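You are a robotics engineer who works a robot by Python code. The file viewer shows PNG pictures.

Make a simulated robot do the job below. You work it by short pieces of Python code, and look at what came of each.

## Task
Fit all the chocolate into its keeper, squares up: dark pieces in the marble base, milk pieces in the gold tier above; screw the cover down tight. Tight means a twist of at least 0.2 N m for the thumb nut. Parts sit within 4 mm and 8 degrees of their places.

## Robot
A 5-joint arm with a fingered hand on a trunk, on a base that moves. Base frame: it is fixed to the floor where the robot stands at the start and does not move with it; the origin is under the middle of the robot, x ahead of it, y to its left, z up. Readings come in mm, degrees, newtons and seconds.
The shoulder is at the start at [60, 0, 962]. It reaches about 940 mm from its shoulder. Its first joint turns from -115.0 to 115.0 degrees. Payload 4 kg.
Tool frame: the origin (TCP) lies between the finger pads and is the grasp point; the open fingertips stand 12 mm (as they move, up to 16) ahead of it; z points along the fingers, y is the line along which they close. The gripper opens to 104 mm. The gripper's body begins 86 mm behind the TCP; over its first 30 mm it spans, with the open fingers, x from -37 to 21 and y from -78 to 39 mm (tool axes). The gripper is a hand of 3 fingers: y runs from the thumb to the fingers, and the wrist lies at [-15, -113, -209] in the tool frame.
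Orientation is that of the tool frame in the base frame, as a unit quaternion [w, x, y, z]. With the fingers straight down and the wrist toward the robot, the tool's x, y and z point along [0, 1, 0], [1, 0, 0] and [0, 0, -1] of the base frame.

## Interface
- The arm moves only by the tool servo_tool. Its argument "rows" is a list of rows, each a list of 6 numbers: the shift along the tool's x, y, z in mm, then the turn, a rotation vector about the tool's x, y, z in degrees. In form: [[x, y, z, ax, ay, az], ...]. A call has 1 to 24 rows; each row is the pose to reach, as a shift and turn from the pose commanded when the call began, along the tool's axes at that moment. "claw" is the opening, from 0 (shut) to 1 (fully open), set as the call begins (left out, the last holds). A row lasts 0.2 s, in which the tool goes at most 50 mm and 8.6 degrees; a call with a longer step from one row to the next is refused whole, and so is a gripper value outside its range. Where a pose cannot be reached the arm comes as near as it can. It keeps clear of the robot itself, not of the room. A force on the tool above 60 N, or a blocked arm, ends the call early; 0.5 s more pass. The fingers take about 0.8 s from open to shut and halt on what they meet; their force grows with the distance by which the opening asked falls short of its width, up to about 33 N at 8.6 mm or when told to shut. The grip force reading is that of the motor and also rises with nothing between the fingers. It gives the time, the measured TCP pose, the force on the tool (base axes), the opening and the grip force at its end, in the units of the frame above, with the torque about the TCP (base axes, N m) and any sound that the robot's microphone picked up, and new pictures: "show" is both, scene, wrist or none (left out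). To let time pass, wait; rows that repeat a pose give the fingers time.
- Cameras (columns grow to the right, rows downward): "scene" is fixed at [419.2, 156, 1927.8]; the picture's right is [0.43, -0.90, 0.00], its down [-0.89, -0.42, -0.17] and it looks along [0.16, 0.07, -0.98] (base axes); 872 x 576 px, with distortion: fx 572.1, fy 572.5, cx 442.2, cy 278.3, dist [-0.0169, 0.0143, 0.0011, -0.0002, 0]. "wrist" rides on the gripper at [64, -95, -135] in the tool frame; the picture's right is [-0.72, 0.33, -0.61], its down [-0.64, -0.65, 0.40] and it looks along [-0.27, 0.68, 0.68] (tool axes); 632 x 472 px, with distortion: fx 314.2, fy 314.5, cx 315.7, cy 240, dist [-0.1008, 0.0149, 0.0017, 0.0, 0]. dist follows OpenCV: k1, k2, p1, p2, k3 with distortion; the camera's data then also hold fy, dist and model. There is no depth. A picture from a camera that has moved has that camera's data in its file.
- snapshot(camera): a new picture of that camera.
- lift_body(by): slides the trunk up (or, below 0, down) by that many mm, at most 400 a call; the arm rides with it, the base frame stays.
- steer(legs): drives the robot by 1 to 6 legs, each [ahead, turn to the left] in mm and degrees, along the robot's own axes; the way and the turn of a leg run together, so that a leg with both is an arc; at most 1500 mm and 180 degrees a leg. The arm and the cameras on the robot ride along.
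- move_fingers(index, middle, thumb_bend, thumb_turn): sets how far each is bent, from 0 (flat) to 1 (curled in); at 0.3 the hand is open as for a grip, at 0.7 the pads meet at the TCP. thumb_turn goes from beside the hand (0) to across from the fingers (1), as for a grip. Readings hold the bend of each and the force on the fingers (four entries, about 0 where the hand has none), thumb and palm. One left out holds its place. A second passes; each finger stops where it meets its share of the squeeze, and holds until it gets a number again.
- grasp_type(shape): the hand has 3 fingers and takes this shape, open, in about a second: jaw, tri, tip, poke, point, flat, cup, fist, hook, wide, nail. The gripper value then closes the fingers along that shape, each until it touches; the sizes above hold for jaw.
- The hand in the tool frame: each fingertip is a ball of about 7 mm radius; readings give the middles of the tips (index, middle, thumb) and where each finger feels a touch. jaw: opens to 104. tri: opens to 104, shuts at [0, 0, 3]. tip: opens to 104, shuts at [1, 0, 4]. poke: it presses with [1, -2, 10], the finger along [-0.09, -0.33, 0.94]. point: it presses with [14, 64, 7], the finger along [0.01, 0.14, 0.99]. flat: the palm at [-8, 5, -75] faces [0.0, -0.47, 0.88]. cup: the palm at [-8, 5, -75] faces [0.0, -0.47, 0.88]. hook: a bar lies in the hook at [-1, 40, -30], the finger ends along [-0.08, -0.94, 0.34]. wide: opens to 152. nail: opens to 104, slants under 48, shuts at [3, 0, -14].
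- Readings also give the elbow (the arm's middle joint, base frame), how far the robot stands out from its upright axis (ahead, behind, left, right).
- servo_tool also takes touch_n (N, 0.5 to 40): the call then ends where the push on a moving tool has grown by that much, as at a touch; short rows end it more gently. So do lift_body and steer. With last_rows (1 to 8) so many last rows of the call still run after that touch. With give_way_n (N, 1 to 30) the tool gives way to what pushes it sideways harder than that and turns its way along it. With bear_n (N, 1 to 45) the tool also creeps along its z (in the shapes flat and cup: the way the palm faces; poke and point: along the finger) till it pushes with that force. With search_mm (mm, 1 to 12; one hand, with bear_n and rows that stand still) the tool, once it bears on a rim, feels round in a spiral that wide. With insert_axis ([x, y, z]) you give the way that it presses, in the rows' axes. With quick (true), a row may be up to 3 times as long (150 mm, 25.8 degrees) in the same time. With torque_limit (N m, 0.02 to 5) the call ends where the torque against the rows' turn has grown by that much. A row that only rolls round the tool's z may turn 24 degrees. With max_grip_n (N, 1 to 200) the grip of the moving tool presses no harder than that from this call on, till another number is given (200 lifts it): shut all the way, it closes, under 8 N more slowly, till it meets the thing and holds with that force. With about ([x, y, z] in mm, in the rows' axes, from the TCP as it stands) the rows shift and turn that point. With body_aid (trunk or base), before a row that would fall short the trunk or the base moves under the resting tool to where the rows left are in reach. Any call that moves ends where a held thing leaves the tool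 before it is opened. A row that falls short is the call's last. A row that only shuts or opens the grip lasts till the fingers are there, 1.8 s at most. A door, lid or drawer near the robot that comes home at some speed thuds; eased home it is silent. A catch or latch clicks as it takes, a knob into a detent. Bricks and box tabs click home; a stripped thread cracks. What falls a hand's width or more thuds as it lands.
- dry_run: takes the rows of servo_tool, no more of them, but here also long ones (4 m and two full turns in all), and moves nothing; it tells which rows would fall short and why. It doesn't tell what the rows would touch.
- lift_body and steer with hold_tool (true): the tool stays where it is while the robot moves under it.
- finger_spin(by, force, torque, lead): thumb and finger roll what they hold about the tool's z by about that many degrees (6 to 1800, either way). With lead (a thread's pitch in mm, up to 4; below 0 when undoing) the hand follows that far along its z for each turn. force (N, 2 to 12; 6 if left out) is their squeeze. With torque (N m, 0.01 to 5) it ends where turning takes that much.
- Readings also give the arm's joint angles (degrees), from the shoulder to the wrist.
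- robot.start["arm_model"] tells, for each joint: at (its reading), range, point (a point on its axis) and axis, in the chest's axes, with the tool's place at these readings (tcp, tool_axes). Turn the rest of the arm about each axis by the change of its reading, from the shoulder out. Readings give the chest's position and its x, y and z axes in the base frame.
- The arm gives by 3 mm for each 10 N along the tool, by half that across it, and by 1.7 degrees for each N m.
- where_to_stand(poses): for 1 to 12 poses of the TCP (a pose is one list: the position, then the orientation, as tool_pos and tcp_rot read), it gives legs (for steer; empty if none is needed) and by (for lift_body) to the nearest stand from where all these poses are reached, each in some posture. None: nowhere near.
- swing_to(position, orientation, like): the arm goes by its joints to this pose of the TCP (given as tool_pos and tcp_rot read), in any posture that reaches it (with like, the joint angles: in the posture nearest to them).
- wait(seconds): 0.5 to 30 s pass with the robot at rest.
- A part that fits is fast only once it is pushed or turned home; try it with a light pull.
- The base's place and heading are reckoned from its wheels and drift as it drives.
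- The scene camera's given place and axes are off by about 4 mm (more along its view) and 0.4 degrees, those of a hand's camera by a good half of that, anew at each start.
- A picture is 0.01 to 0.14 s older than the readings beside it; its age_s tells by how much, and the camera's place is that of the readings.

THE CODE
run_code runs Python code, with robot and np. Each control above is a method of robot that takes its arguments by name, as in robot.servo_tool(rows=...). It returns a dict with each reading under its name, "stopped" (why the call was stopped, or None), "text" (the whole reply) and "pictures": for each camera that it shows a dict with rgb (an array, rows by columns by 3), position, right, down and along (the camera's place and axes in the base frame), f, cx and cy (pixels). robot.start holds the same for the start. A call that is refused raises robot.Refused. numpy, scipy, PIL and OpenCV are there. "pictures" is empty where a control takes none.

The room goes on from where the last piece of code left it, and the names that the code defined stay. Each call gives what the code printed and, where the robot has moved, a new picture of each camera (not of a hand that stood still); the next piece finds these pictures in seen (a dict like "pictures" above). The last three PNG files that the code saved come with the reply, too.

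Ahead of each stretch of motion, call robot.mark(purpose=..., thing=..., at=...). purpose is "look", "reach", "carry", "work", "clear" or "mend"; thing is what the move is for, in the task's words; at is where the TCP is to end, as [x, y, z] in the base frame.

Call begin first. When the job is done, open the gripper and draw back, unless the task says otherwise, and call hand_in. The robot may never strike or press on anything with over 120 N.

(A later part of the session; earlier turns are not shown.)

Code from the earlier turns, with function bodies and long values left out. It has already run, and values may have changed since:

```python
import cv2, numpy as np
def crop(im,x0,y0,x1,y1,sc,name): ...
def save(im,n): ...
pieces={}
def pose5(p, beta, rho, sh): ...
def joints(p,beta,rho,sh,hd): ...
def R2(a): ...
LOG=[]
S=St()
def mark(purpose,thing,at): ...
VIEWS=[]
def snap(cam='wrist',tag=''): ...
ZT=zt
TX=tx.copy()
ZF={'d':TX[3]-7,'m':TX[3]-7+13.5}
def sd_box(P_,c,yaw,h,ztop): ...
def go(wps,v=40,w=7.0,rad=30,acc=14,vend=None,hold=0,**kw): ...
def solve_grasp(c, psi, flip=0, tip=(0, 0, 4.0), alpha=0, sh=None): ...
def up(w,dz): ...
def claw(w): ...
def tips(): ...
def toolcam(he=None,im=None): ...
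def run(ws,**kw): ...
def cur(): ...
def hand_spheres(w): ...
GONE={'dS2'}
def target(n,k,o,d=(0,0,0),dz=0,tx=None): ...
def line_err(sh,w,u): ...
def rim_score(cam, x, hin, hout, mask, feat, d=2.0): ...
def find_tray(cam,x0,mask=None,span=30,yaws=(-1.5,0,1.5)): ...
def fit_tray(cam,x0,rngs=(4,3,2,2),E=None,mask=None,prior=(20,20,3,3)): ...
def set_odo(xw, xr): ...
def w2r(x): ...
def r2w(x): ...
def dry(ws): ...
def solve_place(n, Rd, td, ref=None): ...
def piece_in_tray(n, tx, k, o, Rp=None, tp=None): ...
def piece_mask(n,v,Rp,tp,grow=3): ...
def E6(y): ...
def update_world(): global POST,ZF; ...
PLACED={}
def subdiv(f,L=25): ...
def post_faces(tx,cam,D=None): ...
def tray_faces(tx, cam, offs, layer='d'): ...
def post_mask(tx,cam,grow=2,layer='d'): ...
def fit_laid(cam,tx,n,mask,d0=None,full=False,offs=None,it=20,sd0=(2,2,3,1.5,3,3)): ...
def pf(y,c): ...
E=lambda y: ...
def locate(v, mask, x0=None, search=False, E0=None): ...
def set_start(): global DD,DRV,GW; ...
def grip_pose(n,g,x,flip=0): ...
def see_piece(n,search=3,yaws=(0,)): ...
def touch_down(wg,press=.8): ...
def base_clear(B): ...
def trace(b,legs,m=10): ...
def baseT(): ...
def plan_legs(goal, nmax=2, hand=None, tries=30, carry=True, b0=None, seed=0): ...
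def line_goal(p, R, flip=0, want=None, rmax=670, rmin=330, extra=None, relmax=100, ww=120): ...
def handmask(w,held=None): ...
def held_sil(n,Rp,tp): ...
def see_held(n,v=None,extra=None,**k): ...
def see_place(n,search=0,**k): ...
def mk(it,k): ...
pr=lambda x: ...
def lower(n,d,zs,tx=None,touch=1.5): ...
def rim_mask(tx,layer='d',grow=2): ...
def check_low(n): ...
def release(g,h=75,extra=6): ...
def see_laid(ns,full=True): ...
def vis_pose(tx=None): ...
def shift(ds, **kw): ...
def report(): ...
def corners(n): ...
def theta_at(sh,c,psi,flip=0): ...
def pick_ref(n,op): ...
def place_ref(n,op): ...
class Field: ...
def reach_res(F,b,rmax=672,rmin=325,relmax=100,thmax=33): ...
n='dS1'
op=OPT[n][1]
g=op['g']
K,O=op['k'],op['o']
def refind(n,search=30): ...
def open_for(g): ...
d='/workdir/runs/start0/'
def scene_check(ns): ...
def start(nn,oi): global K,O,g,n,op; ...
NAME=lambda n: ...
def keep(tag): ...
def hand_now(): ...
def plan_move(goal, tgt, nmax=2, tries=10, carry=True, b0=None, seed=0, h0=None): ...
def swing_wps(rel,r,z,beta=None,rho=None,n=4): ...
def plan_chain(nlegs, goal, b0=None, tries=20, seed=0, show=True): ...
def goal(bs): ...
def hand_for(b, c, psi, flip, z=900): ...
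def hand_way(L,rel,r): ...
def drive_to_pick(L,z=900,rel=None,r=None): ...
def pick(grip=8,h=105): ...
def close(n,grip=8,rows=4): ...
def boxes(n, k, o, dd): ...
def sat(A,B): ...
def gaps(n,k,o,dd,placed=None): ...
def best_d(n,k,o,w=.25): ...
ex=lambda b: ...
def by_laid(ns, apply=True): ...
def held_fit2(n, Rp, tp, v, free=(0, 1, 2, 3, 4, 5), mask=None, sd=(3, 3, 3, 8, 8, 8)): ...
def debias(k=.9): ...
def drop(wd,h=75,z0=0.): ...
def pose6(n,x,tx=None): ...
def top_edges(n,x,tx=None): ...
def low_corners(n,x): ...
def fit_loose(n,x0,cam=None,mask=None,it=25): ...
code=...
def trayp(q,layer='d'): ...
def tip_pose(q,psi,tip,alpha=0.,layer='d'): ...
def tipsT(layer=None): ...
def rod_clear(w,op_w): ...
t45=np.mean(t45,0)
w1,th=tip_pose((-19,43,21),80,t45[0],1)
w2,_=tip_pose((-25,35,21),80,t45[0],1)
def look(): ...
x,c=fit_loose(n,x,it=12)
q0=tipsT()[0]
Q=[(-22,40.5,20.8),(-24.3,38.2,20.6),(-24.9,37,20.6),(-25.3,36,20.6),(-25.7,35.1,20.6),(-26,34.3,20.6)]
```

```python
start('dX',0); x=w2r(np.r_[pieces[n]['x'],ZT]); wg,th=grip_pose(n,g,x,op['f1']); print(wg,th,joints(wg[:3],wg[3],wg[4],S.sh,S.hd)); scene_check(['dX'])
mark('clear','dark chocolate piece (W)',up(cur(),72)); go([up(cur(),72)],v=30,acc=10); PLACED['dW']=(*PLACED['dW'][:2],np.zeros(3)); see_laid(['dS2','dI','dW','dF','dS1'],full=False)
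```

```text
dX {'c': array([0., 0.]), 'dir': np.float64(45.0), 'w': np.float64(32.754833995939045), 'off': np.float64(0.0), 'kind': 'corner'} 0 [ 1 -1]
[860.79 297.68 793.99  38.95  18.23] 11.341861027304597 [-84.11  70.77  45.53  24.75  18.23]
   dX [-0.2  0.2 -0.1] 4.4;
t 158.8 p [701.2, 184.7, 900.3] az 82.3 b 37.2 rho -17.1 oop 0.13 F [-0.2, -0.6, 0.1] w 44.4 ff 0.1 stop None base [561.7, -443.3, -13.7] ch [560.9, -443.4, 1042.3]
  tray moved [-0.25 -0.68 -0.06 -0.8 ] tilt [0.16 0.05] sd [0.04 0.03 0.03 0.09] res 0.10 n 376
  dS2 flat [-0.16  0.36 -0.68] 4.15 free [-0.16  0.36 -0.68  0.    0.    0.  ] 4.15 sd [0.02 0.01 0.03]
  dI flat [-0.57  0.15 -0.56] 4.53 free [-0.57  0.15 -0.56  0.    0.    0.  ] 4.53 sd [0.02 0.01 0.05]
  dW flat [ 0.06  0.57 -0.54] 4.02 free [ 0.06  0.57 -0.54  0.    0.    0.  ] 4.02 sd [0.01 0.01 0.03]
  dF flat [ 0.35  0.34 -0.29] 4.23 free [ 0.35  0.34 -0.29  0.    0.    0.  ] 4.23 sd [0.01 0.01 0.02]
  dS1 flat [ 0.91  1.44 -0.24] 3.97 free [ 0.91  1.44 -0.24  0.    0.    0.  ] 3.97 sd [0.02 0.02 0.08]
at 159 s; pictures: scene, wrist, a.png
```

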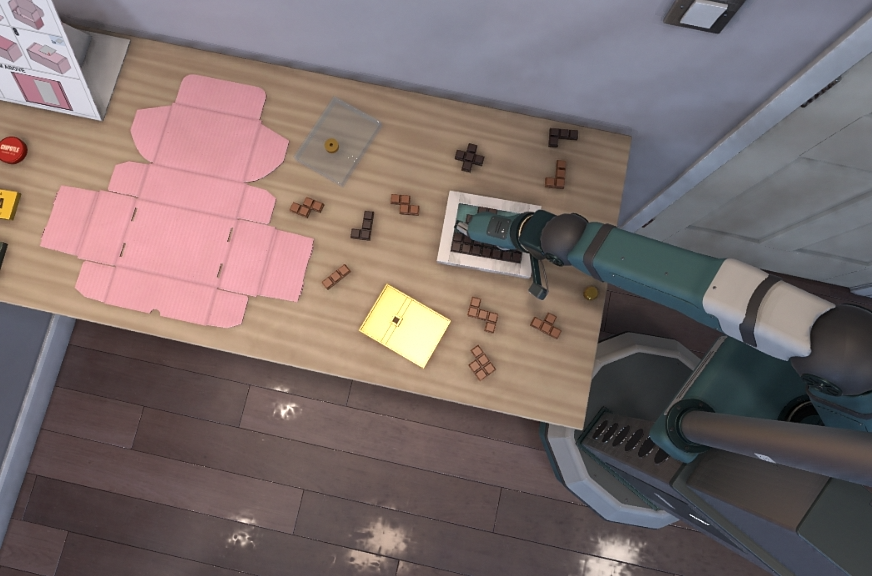

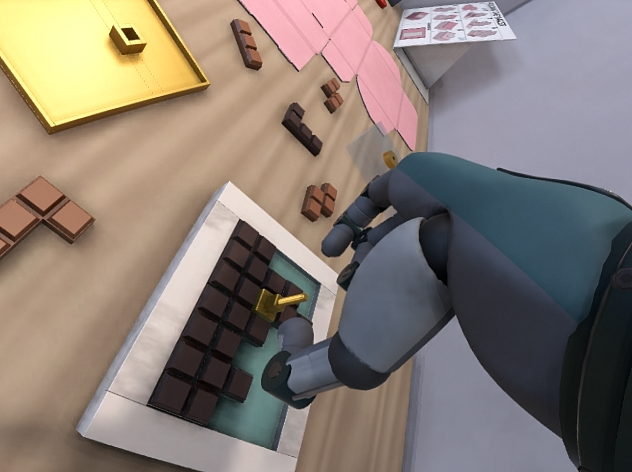

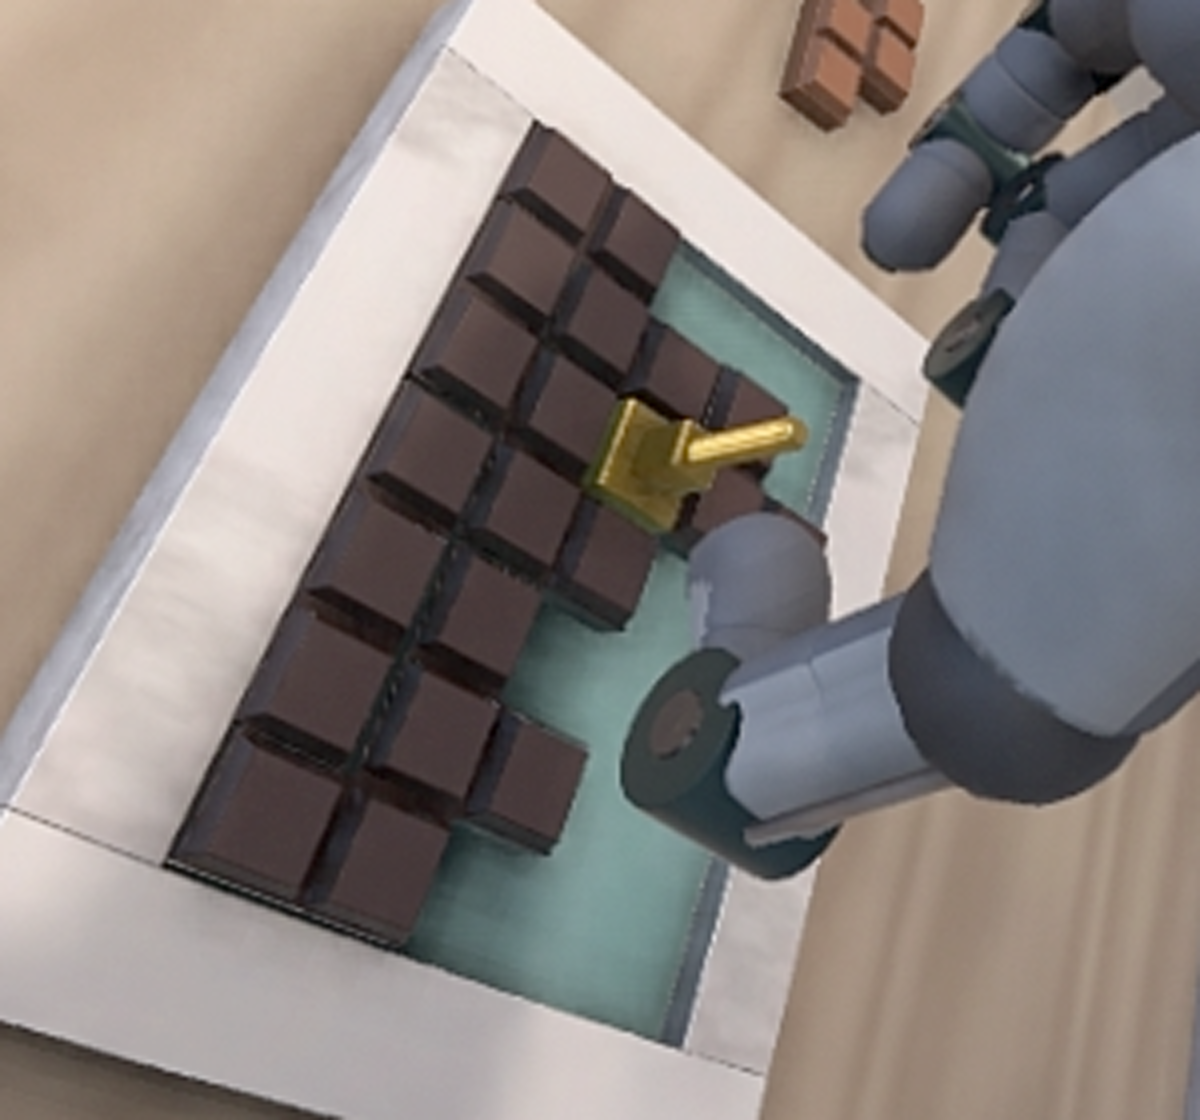

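```python
keep('tier')
def approach(hov=19,claw_=None):
    global x,wg,th
    x=w2r(np.r_[pieces[n]['x'],ZT]); wg,th=grip_pose(n,g,x,op['f1']); mark('reach',NAME(n),wg); z=max(S.p[2]-wg[2]-4,hov+30)
    kw={} if abs(S.r['width']-open_for(g)*103.5)<3 else dict(claw=open_for(g))
    go([up(wg,z),up(wg,hov)],v=45,rad=60,acc=12,**kw); x=see_piece(n,5); wg,th=grip_pose(n,g,x,op['f1']); print(wg-cur(),th)
approach()
```

```text
t 161.5 p [858.8, 297.7, 810.6] az 70.6 b 38.7 rho 18.2 oop -0.04 F [-1.0, -0.8, -0.4] w 44.4 ff 0.0 stop None base [561.7, -443.3, -13.7] ch [560.9, -443.4, 1042.3]
  seen dX [-1.67 -0.02 -0.22  0.52] res 3.5 tips [ 21.8   22.43  23.95 -21.02 -21.03  24.15]
[  0.13  -0.82 -16.89   0.3    0.5 ] 11.654496643403048
at 162 s; pictures: scene, wrist, b.png
```

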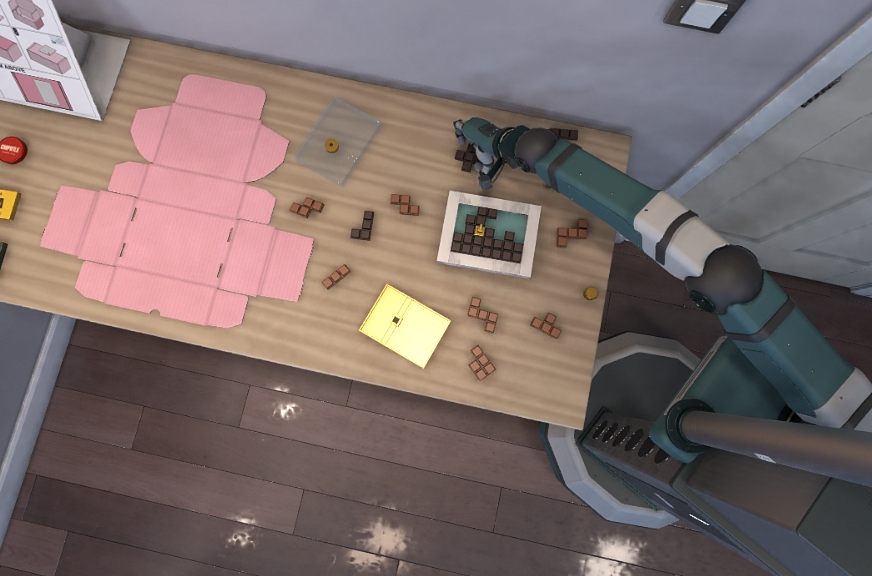

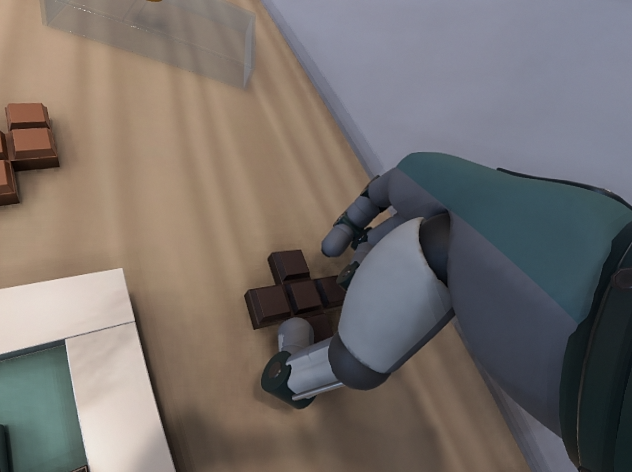

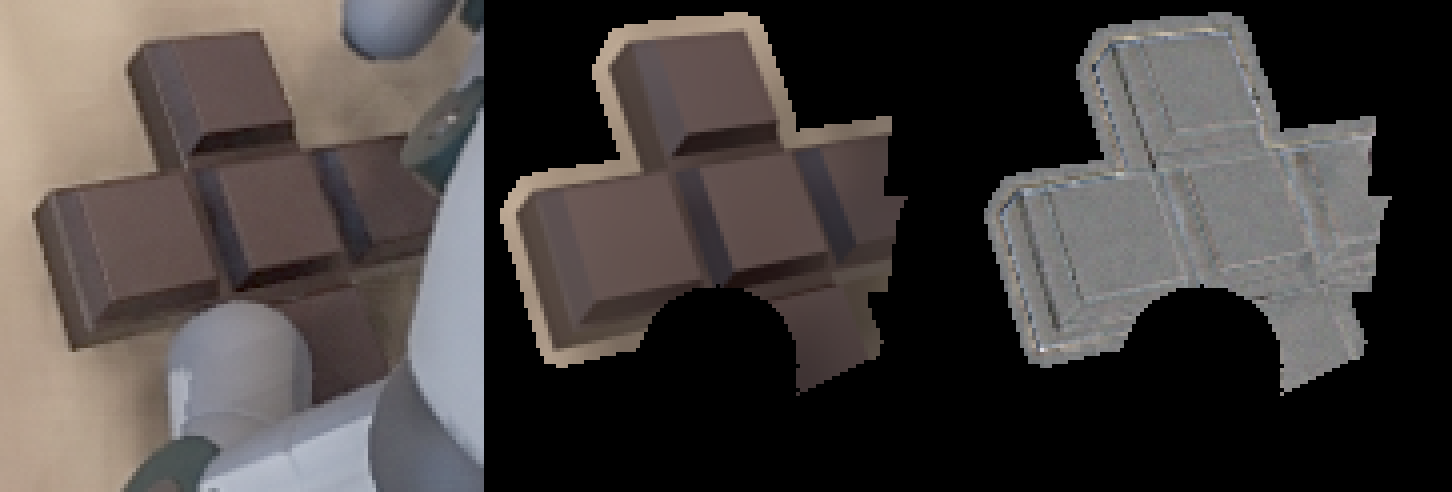

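```python
keep('cover')
def pick(grip=8,h=105,rows=4):
    touch_down(wg); close(n,grip,rows); S.vclose=VIEWS[-1]; S.Pclose=(S.Rp.copy(),S.tp.copy())
    mark('carry',NAME(n),w2r(place_ref(n,op)[0][:2]).tolist()+[ZF[n[0]]+5])
    go([up(cur(),h)],v=30,acc=7); S.vheld=see_held(n)
pick(); dd=best_d(n,K,O); wp,tilt=solve_place(n,*target(n,K,O,d=dd,tx=S.tx)); print(wp,tilt)
```

```text
touch at -0.0 [-0.5, -0.8, -0.2] [0.0, 0.1, 0.0, 0.1, 0.1, 0.1] None 
  closed 166.4 29.4 8.2 [10.5, 0.1, 0.1, 0.1, 10.0, 0.0] [[2.3, 17.3, -7.8], None, [3.8, -19.6, -10.8]] [0.39, -0.05, 3.29] None
  moved [-0.02  0.79 -1.17 -0.86] tips [ 16.08  15.62   7.12 -15.16 -17.5    9.01]
t 168.3 p [860.5, 298.6, 898.1] az 70.4 b 39.0 rho 18.8 oop 0.01 F [0.1, -0.6, 0.6] w 29.0 ff 8.2 stop None base [561.7, -443.3, -13.7] ch [560.9, -443.4, 1042.3]
  held shift [-0.3   0.49  0.28  0.98  2.35  0.49] res 3.3 tips [ 15.52  15.48   7.82 -15.63 -17.75   8.9 ] [9.1, 9.4] [[1.9, 17.6, -9.5], None, [3.5, -18.4, -11.7]]
  best [ 0.24  0.23 -0.23] {'x+': 0.69, 'post': 1.38, 'dF': 0.7, 'dS1': 1.44, 'dW': 0.93}
[752.95 176.58 813.08  39.55  17.5 ] 1.7281337739238973
at 168 s; pictures: scene, wrist, b.png
```

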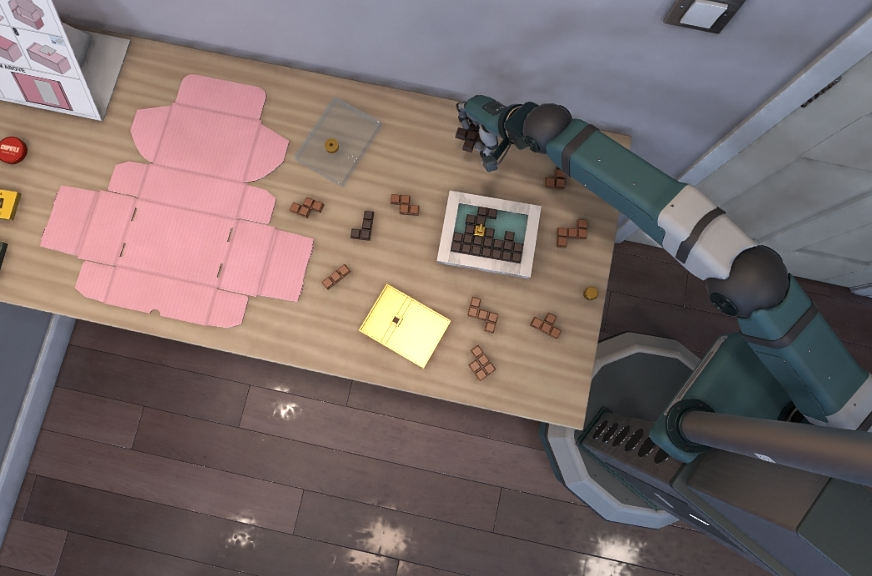

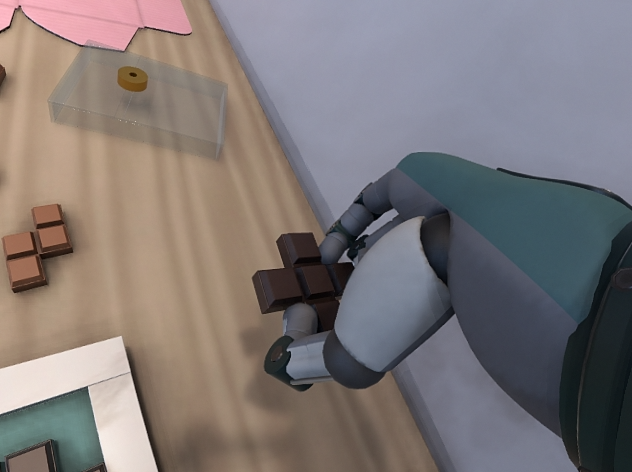

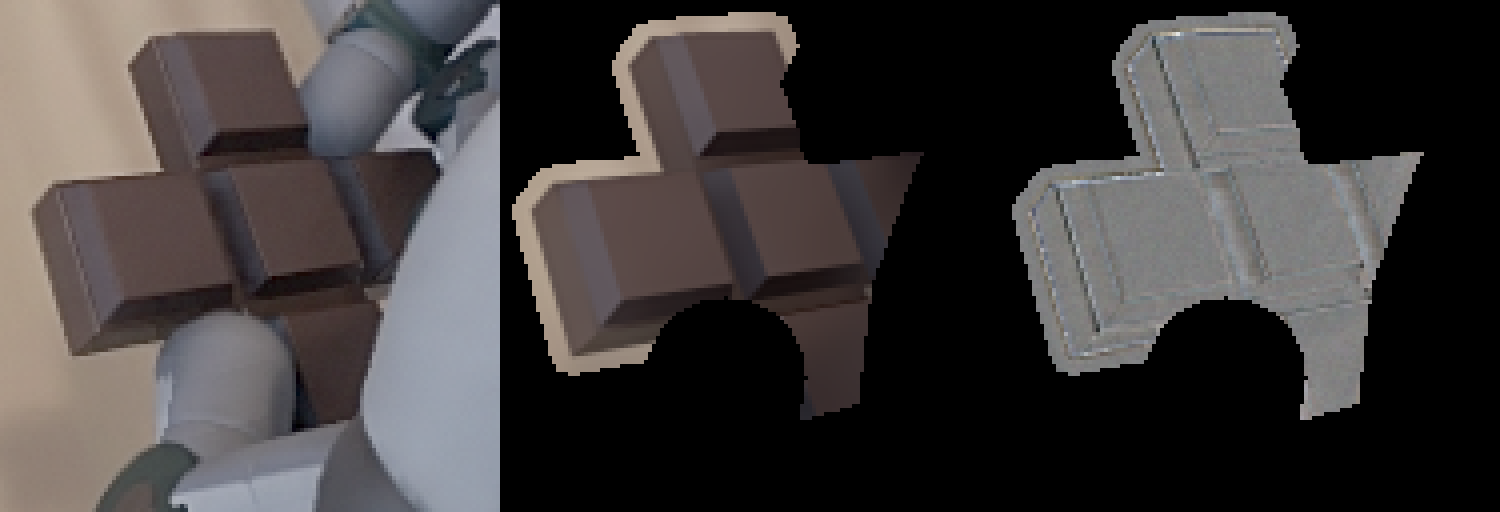

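```python
keep('cover')
def refine_held(v):
    for i in range(2): a=held_fit2(n,S.Rp,S.tp,v); S.Rp,S.tp=a[:2]; print('  refine',a[2],'%.2f'%a[4])
def see_low(laid=(),bias=1.8,search=0):
    v=snap(); a=held_fit2(n,S.Rp,S.tp,v,sd=(2,2,.03,.15,.15,.15)); save(S.T.pic(S.fx,4),'b.png'); S.Rp,S.tp=a[:2]; S.v=v
    print('  held',a[2],'%.2f'%a[4],S.r['finger forces'][0::4]); S.m=handmask(S.r['fingertips'])&piece_mask(n,v,S.Rp,S.tp); tx,S.c2=locate(v,S.m,search=search)
    u=np.array([1.5,0,-14.3])-toolcam().t; S.u=u/np.linalg.norm(u); raw=piece_in_tray(n,tx,K,O); S.est=piece_in_tray(n,tx,K,O,tp=S.tp+S.u*bias)
    print('  raw',raw[0],'est',S.est[0],'turn',S.est[1],'z %.1f..%.1f'%S.est[2]); S.el=np.zeros(2)
    if laid: by_laid(laid)
    print('  tips',tipsT().ravel()); crop((255*(v.im/255.)**.8).astype(np.uint8),170,190,420,450,4,'a.png')
def aim(dd,bias=1.8):
    tp=S.tp.copy(); u=np.array([1.5,0,-14.3])-toolcam().t; S.tp=tp+u/np.linalg.norm(u)*bias
    try: return solve_place(n,*target(n,K,O,d=dd,tx=S.tx))
    finally: S.tp=tp
refine_held(S.vheld); wp,tilt=aim(dd); print(tilt,rod_clear(up(wp,12),35))
go([up(wp,80),up(wp,19)],v=35,rad=35,acc=10); see_low(['dF','dW','dS2'])
```

```text
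refine [ 0.01  0.02 -0.02 -0.15  0.01 -0.05] 3.30
  refine [ 0.   -0.02  0.05 -0.   -0.01 -0.02] 3.30
1.7602020627483468 (np.float64(32.206857848912854), np.float64(29.727604723729264))
t 170.7 p [753.0, 174.2, 833.1] az 75.9 b 39.5 rho 17.3 oop -0.08 F [-0.6, 0.2, -0.1] w 29.0 ff 7.9 stop None base [561.7, -443.3, -13.7] ch [560.9, -443.4, 1042.3]
  held [-0.04  0.01  0.    0.16  0.14  0.34] 3.52 [10.2, 9.7]
  tray moved [ 0.25 -0.3  -0.   -1.09] tilt [ 0.42 -0.2 ] sd [0.02 0.02 0.02 0.09] res 0.15 n 424
  raw [-0.53 -1.7  21.09] est [ 0.5  -1.17 19.71] turn [ 0.77  1.49 -0.37] z 18.8..20.6
    dF [0.12 0.19 0.06] sd [0. 0.] 4.6;    dW [0.05 0.39 0.3 ] sd [0.01 0.01] 4.3;    dS2 [0.1  0.32 0.22] sd [0.01 0.01] 4.0; mean [0.09 0.3 ]
  tips [ 35.19  -6.34  28.76   4.   -39.53  30.15]
at 171 s; pictures: scene, wrist, b.png, a.png
```

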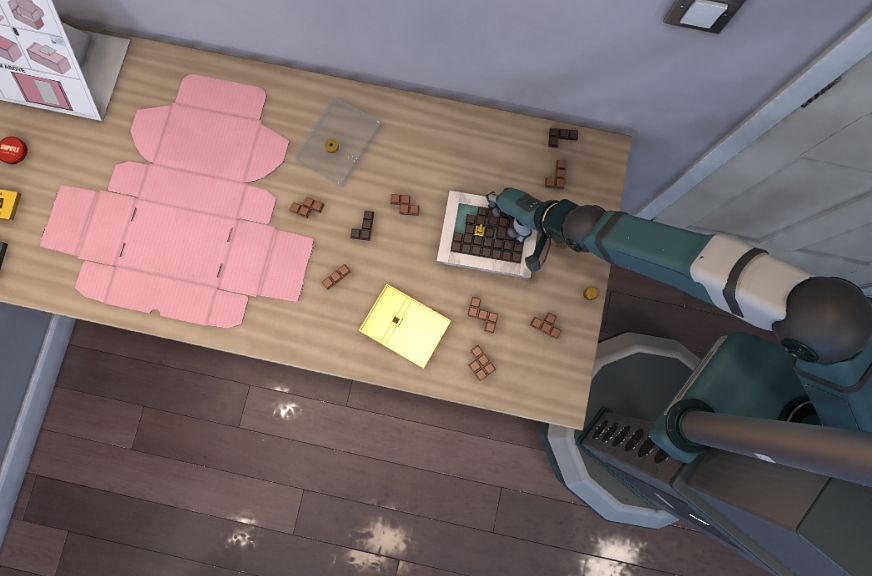

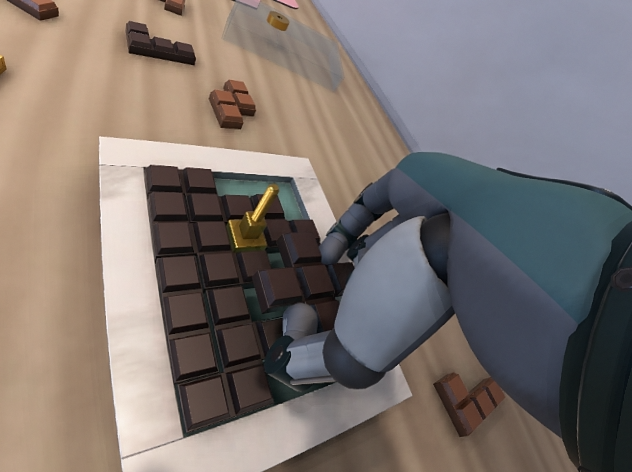

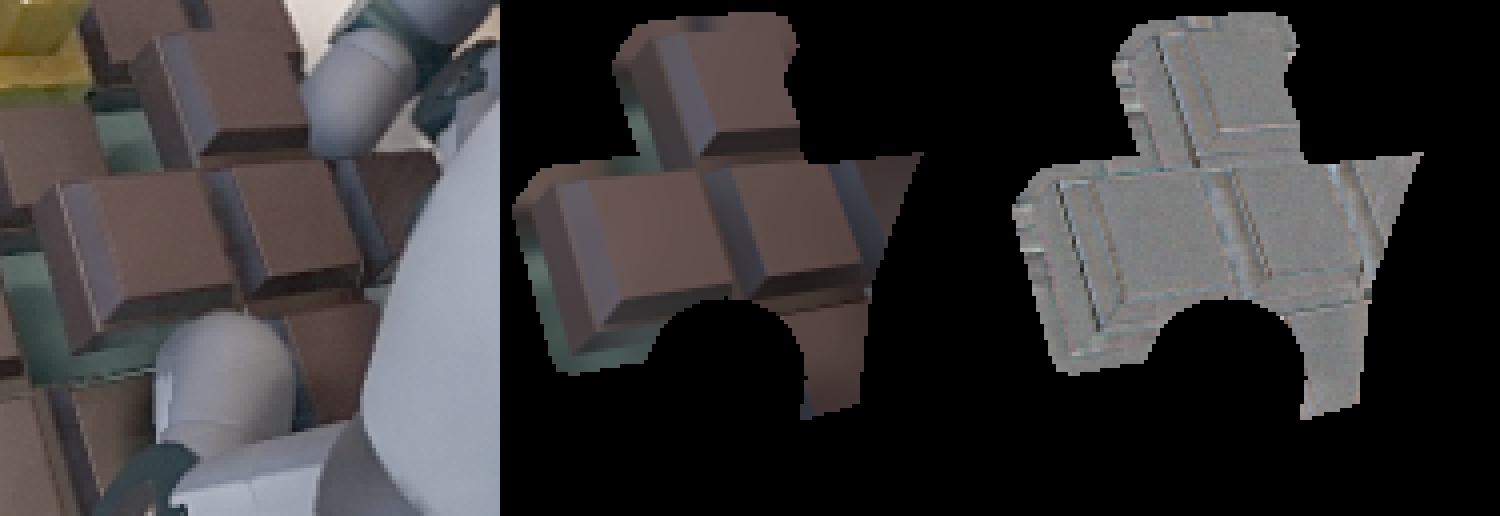

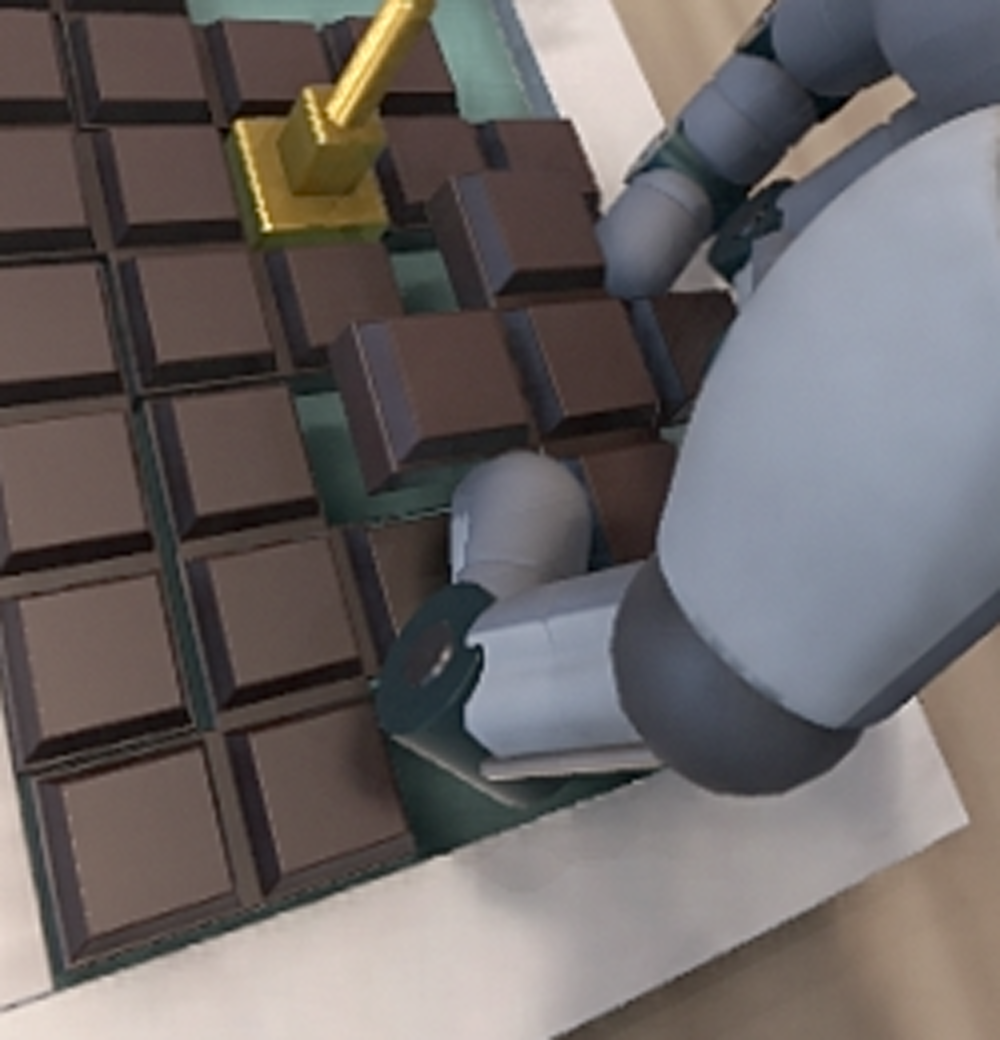

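```python
shift([(-.15,1.2,-2.5),(-.2,1.7,-5.5),(-.2,1.7,-7.5),(-.2,1.7,-8.3)]); see_low(['dF','dW','dS2']); report()
```

```text
shifted [0.5, -0.4, 0.7] [10.4, 10.7]  t 171.8
  held [ 0.   -0.01 -0.02  0.13  0.21 -0.05] 3.62 [10.4, 10.7]
  tray moved [-1.57  0.32 -0.02  0.98] tilt [ 0.17 -0.2 ] sd [0.02 0.02 0.02 0.09] res 0.15 n 437
  raw [-1.15  0.01 12.33] est [-0.13  0.54 10.95] turn [ 0.89  1.81 -0.27] z 9.9..12.0
    dF [-0.01  0.09  0.02] sd [0. 0.] 4.5;    dW [-0.02  0.23  0.1 ] sd [0.01 0.  ] 4.0;    dS2 [0.05 0.21 0.13] sd [0.01 0.  ] 4.0; mean [0.01 0.18]
  tips [ 34.64  -4.64  19.97   3.46 -37.84  21.39]
  cmd [-0.2  1.7 -8.3] got [-0.57  1.71 -8.78] err radial/left/up [-0.17  0.33 -0.48] dj [-0.1  1.1 -0.3 -0.8  0.2]
at 172 s; pictures: scene, wrist, b.png, a.png
```

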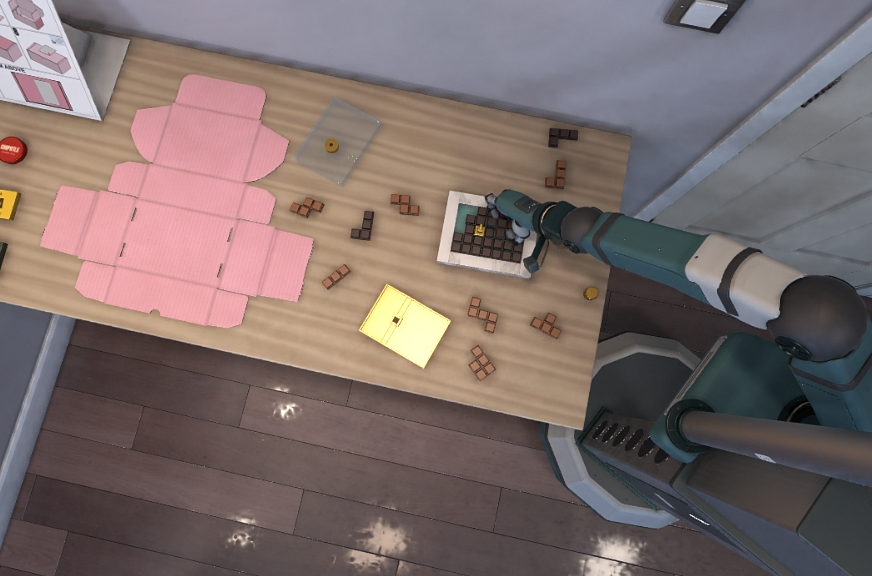

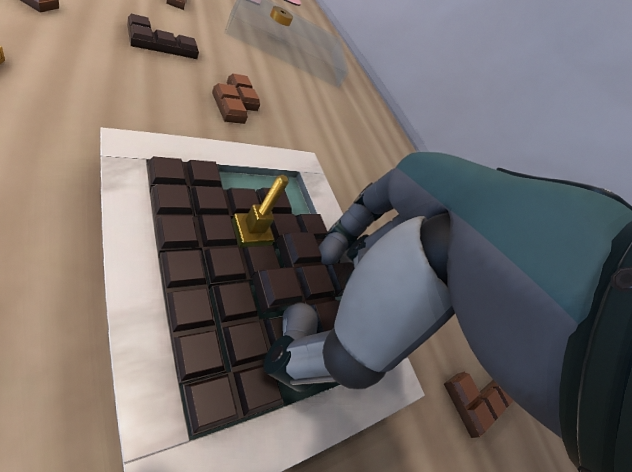

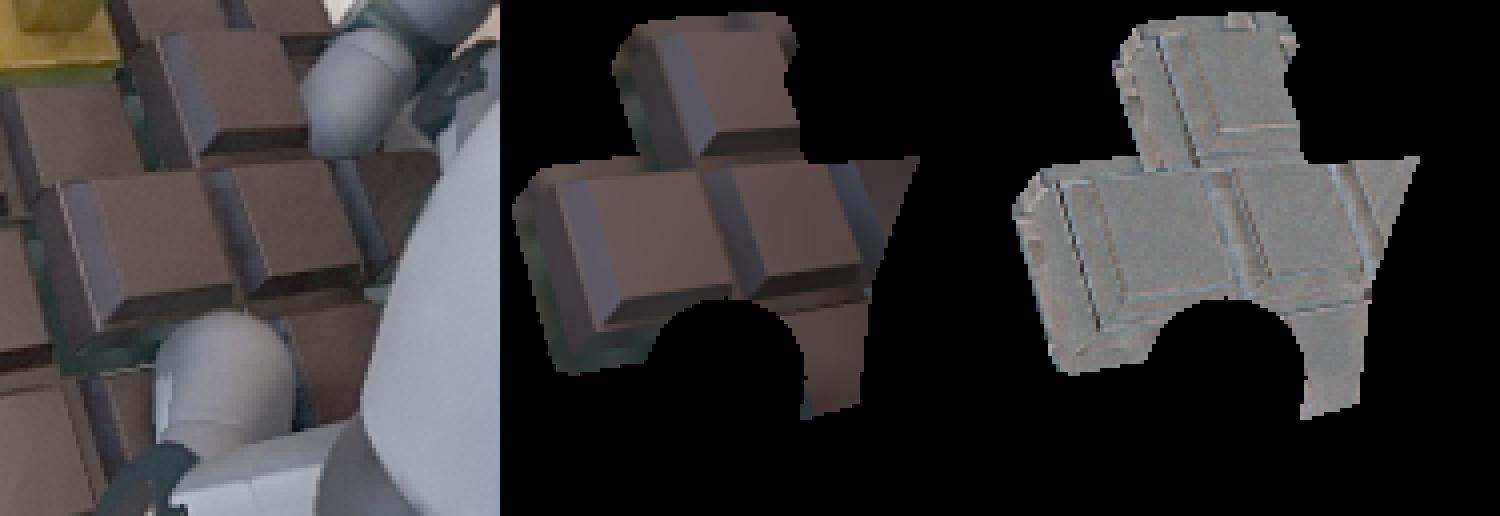

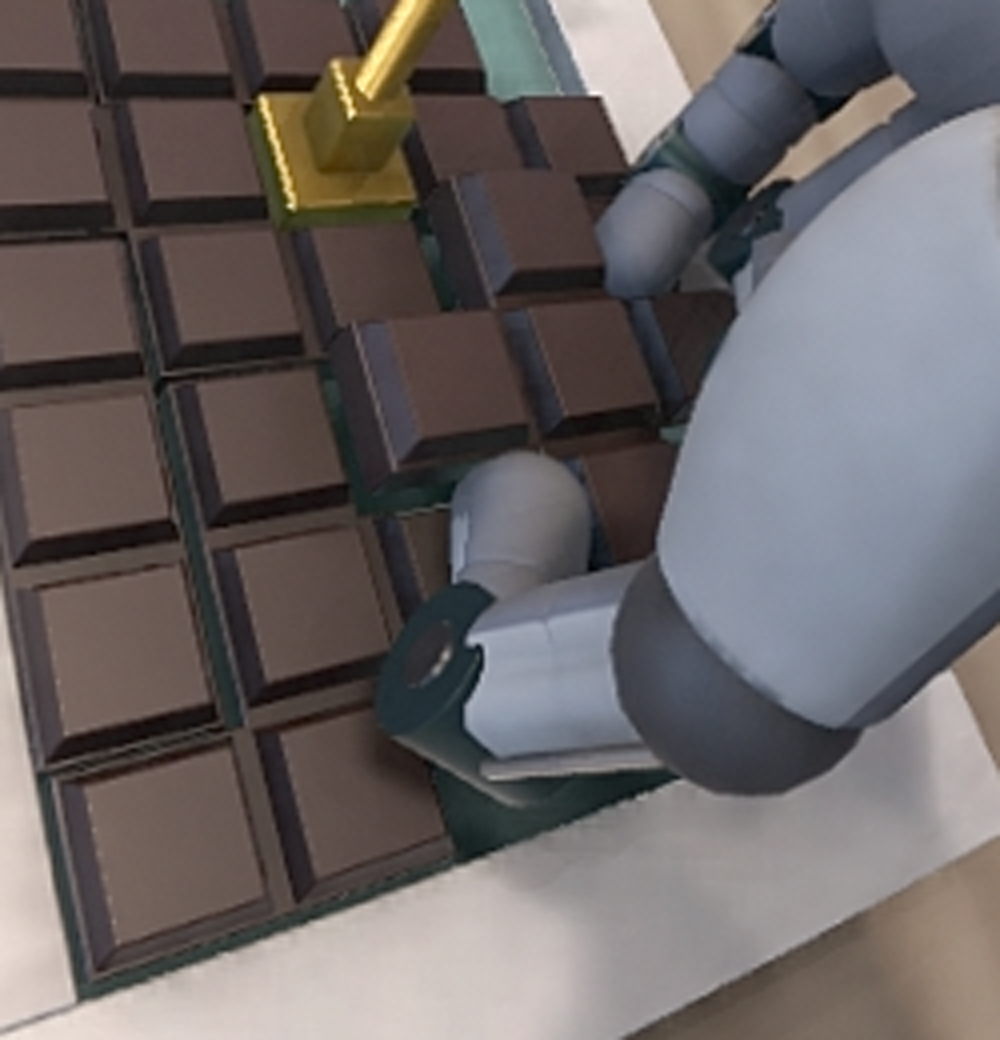

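```python
shift([(.35,-.1,.2)])
def drop(wd,h=20,z0=0.):
    w0=up(cur(),z0); run([w0,w0,up(w0,1),up(w0,5),up(w0,h*.65),up(w0,h)] if h<30 else [w0,w0,up(w0,1),up(w0,6),up(w0,20),up(w0,h*.56),up(w0,h*.86),up(w0,h)],claw=claw(wd))
mark('clear',NAME(n),up(cur(),20)); drop(37); PLACED[n]=(K,O,np.zeros(3)); GONE.add(n); see_laid(['dX','dF','dW','dS1'])
```

```text
shifted [0.1, 0.2, 0.8] [10.4, 10.6]  t 172.0
t 174.1 p [751.6, 176.1, 844.0] az 76.0 b 39.5 rho 17.5 oop -0.09 F [-0.4, -0.1, -0.4] w 37.9 ff 0.1 stop None base [561.7, -443.3, -13.7] ch [561.0, -443.3, 1042.3]
  tray moved [ 1.16 -0.21 -0.01 -0.68] tilt [ 0.28 -0.2 ] sd [0.02 0.03 0.02 0.1 ] res 0.15 n 420
  dX flat [0.82 1.08 0.25] 4.03 free [ 0.47  0.76  0.14  0.74 -0.45 -0.11] 4.06 sd [0.01 0.01 0.03]
  dF flat [ 0.35  0.42 -0.26] 4.72 free [ 0.31  0.46 -0.19  0.36  0.62 -0.29] 4.62 sd [0.   0.   0.01]
  dW flat [-0.04  0.81 -0.38] 4.29 free [-0.23  0.56 -0.22  0.57  0.14  0.1 ] 4.22 sd [0.01 0.   0.01]
  dS1 flat [1.11 1.64 0.21] 3.82 free [ 0.35  0.94 -0.08  1.05 -0.56  0.19] 3.83 sd [0.01 0.01 0.02]
at 174 s; pictures: scene, wrist, b.png, a.png
```

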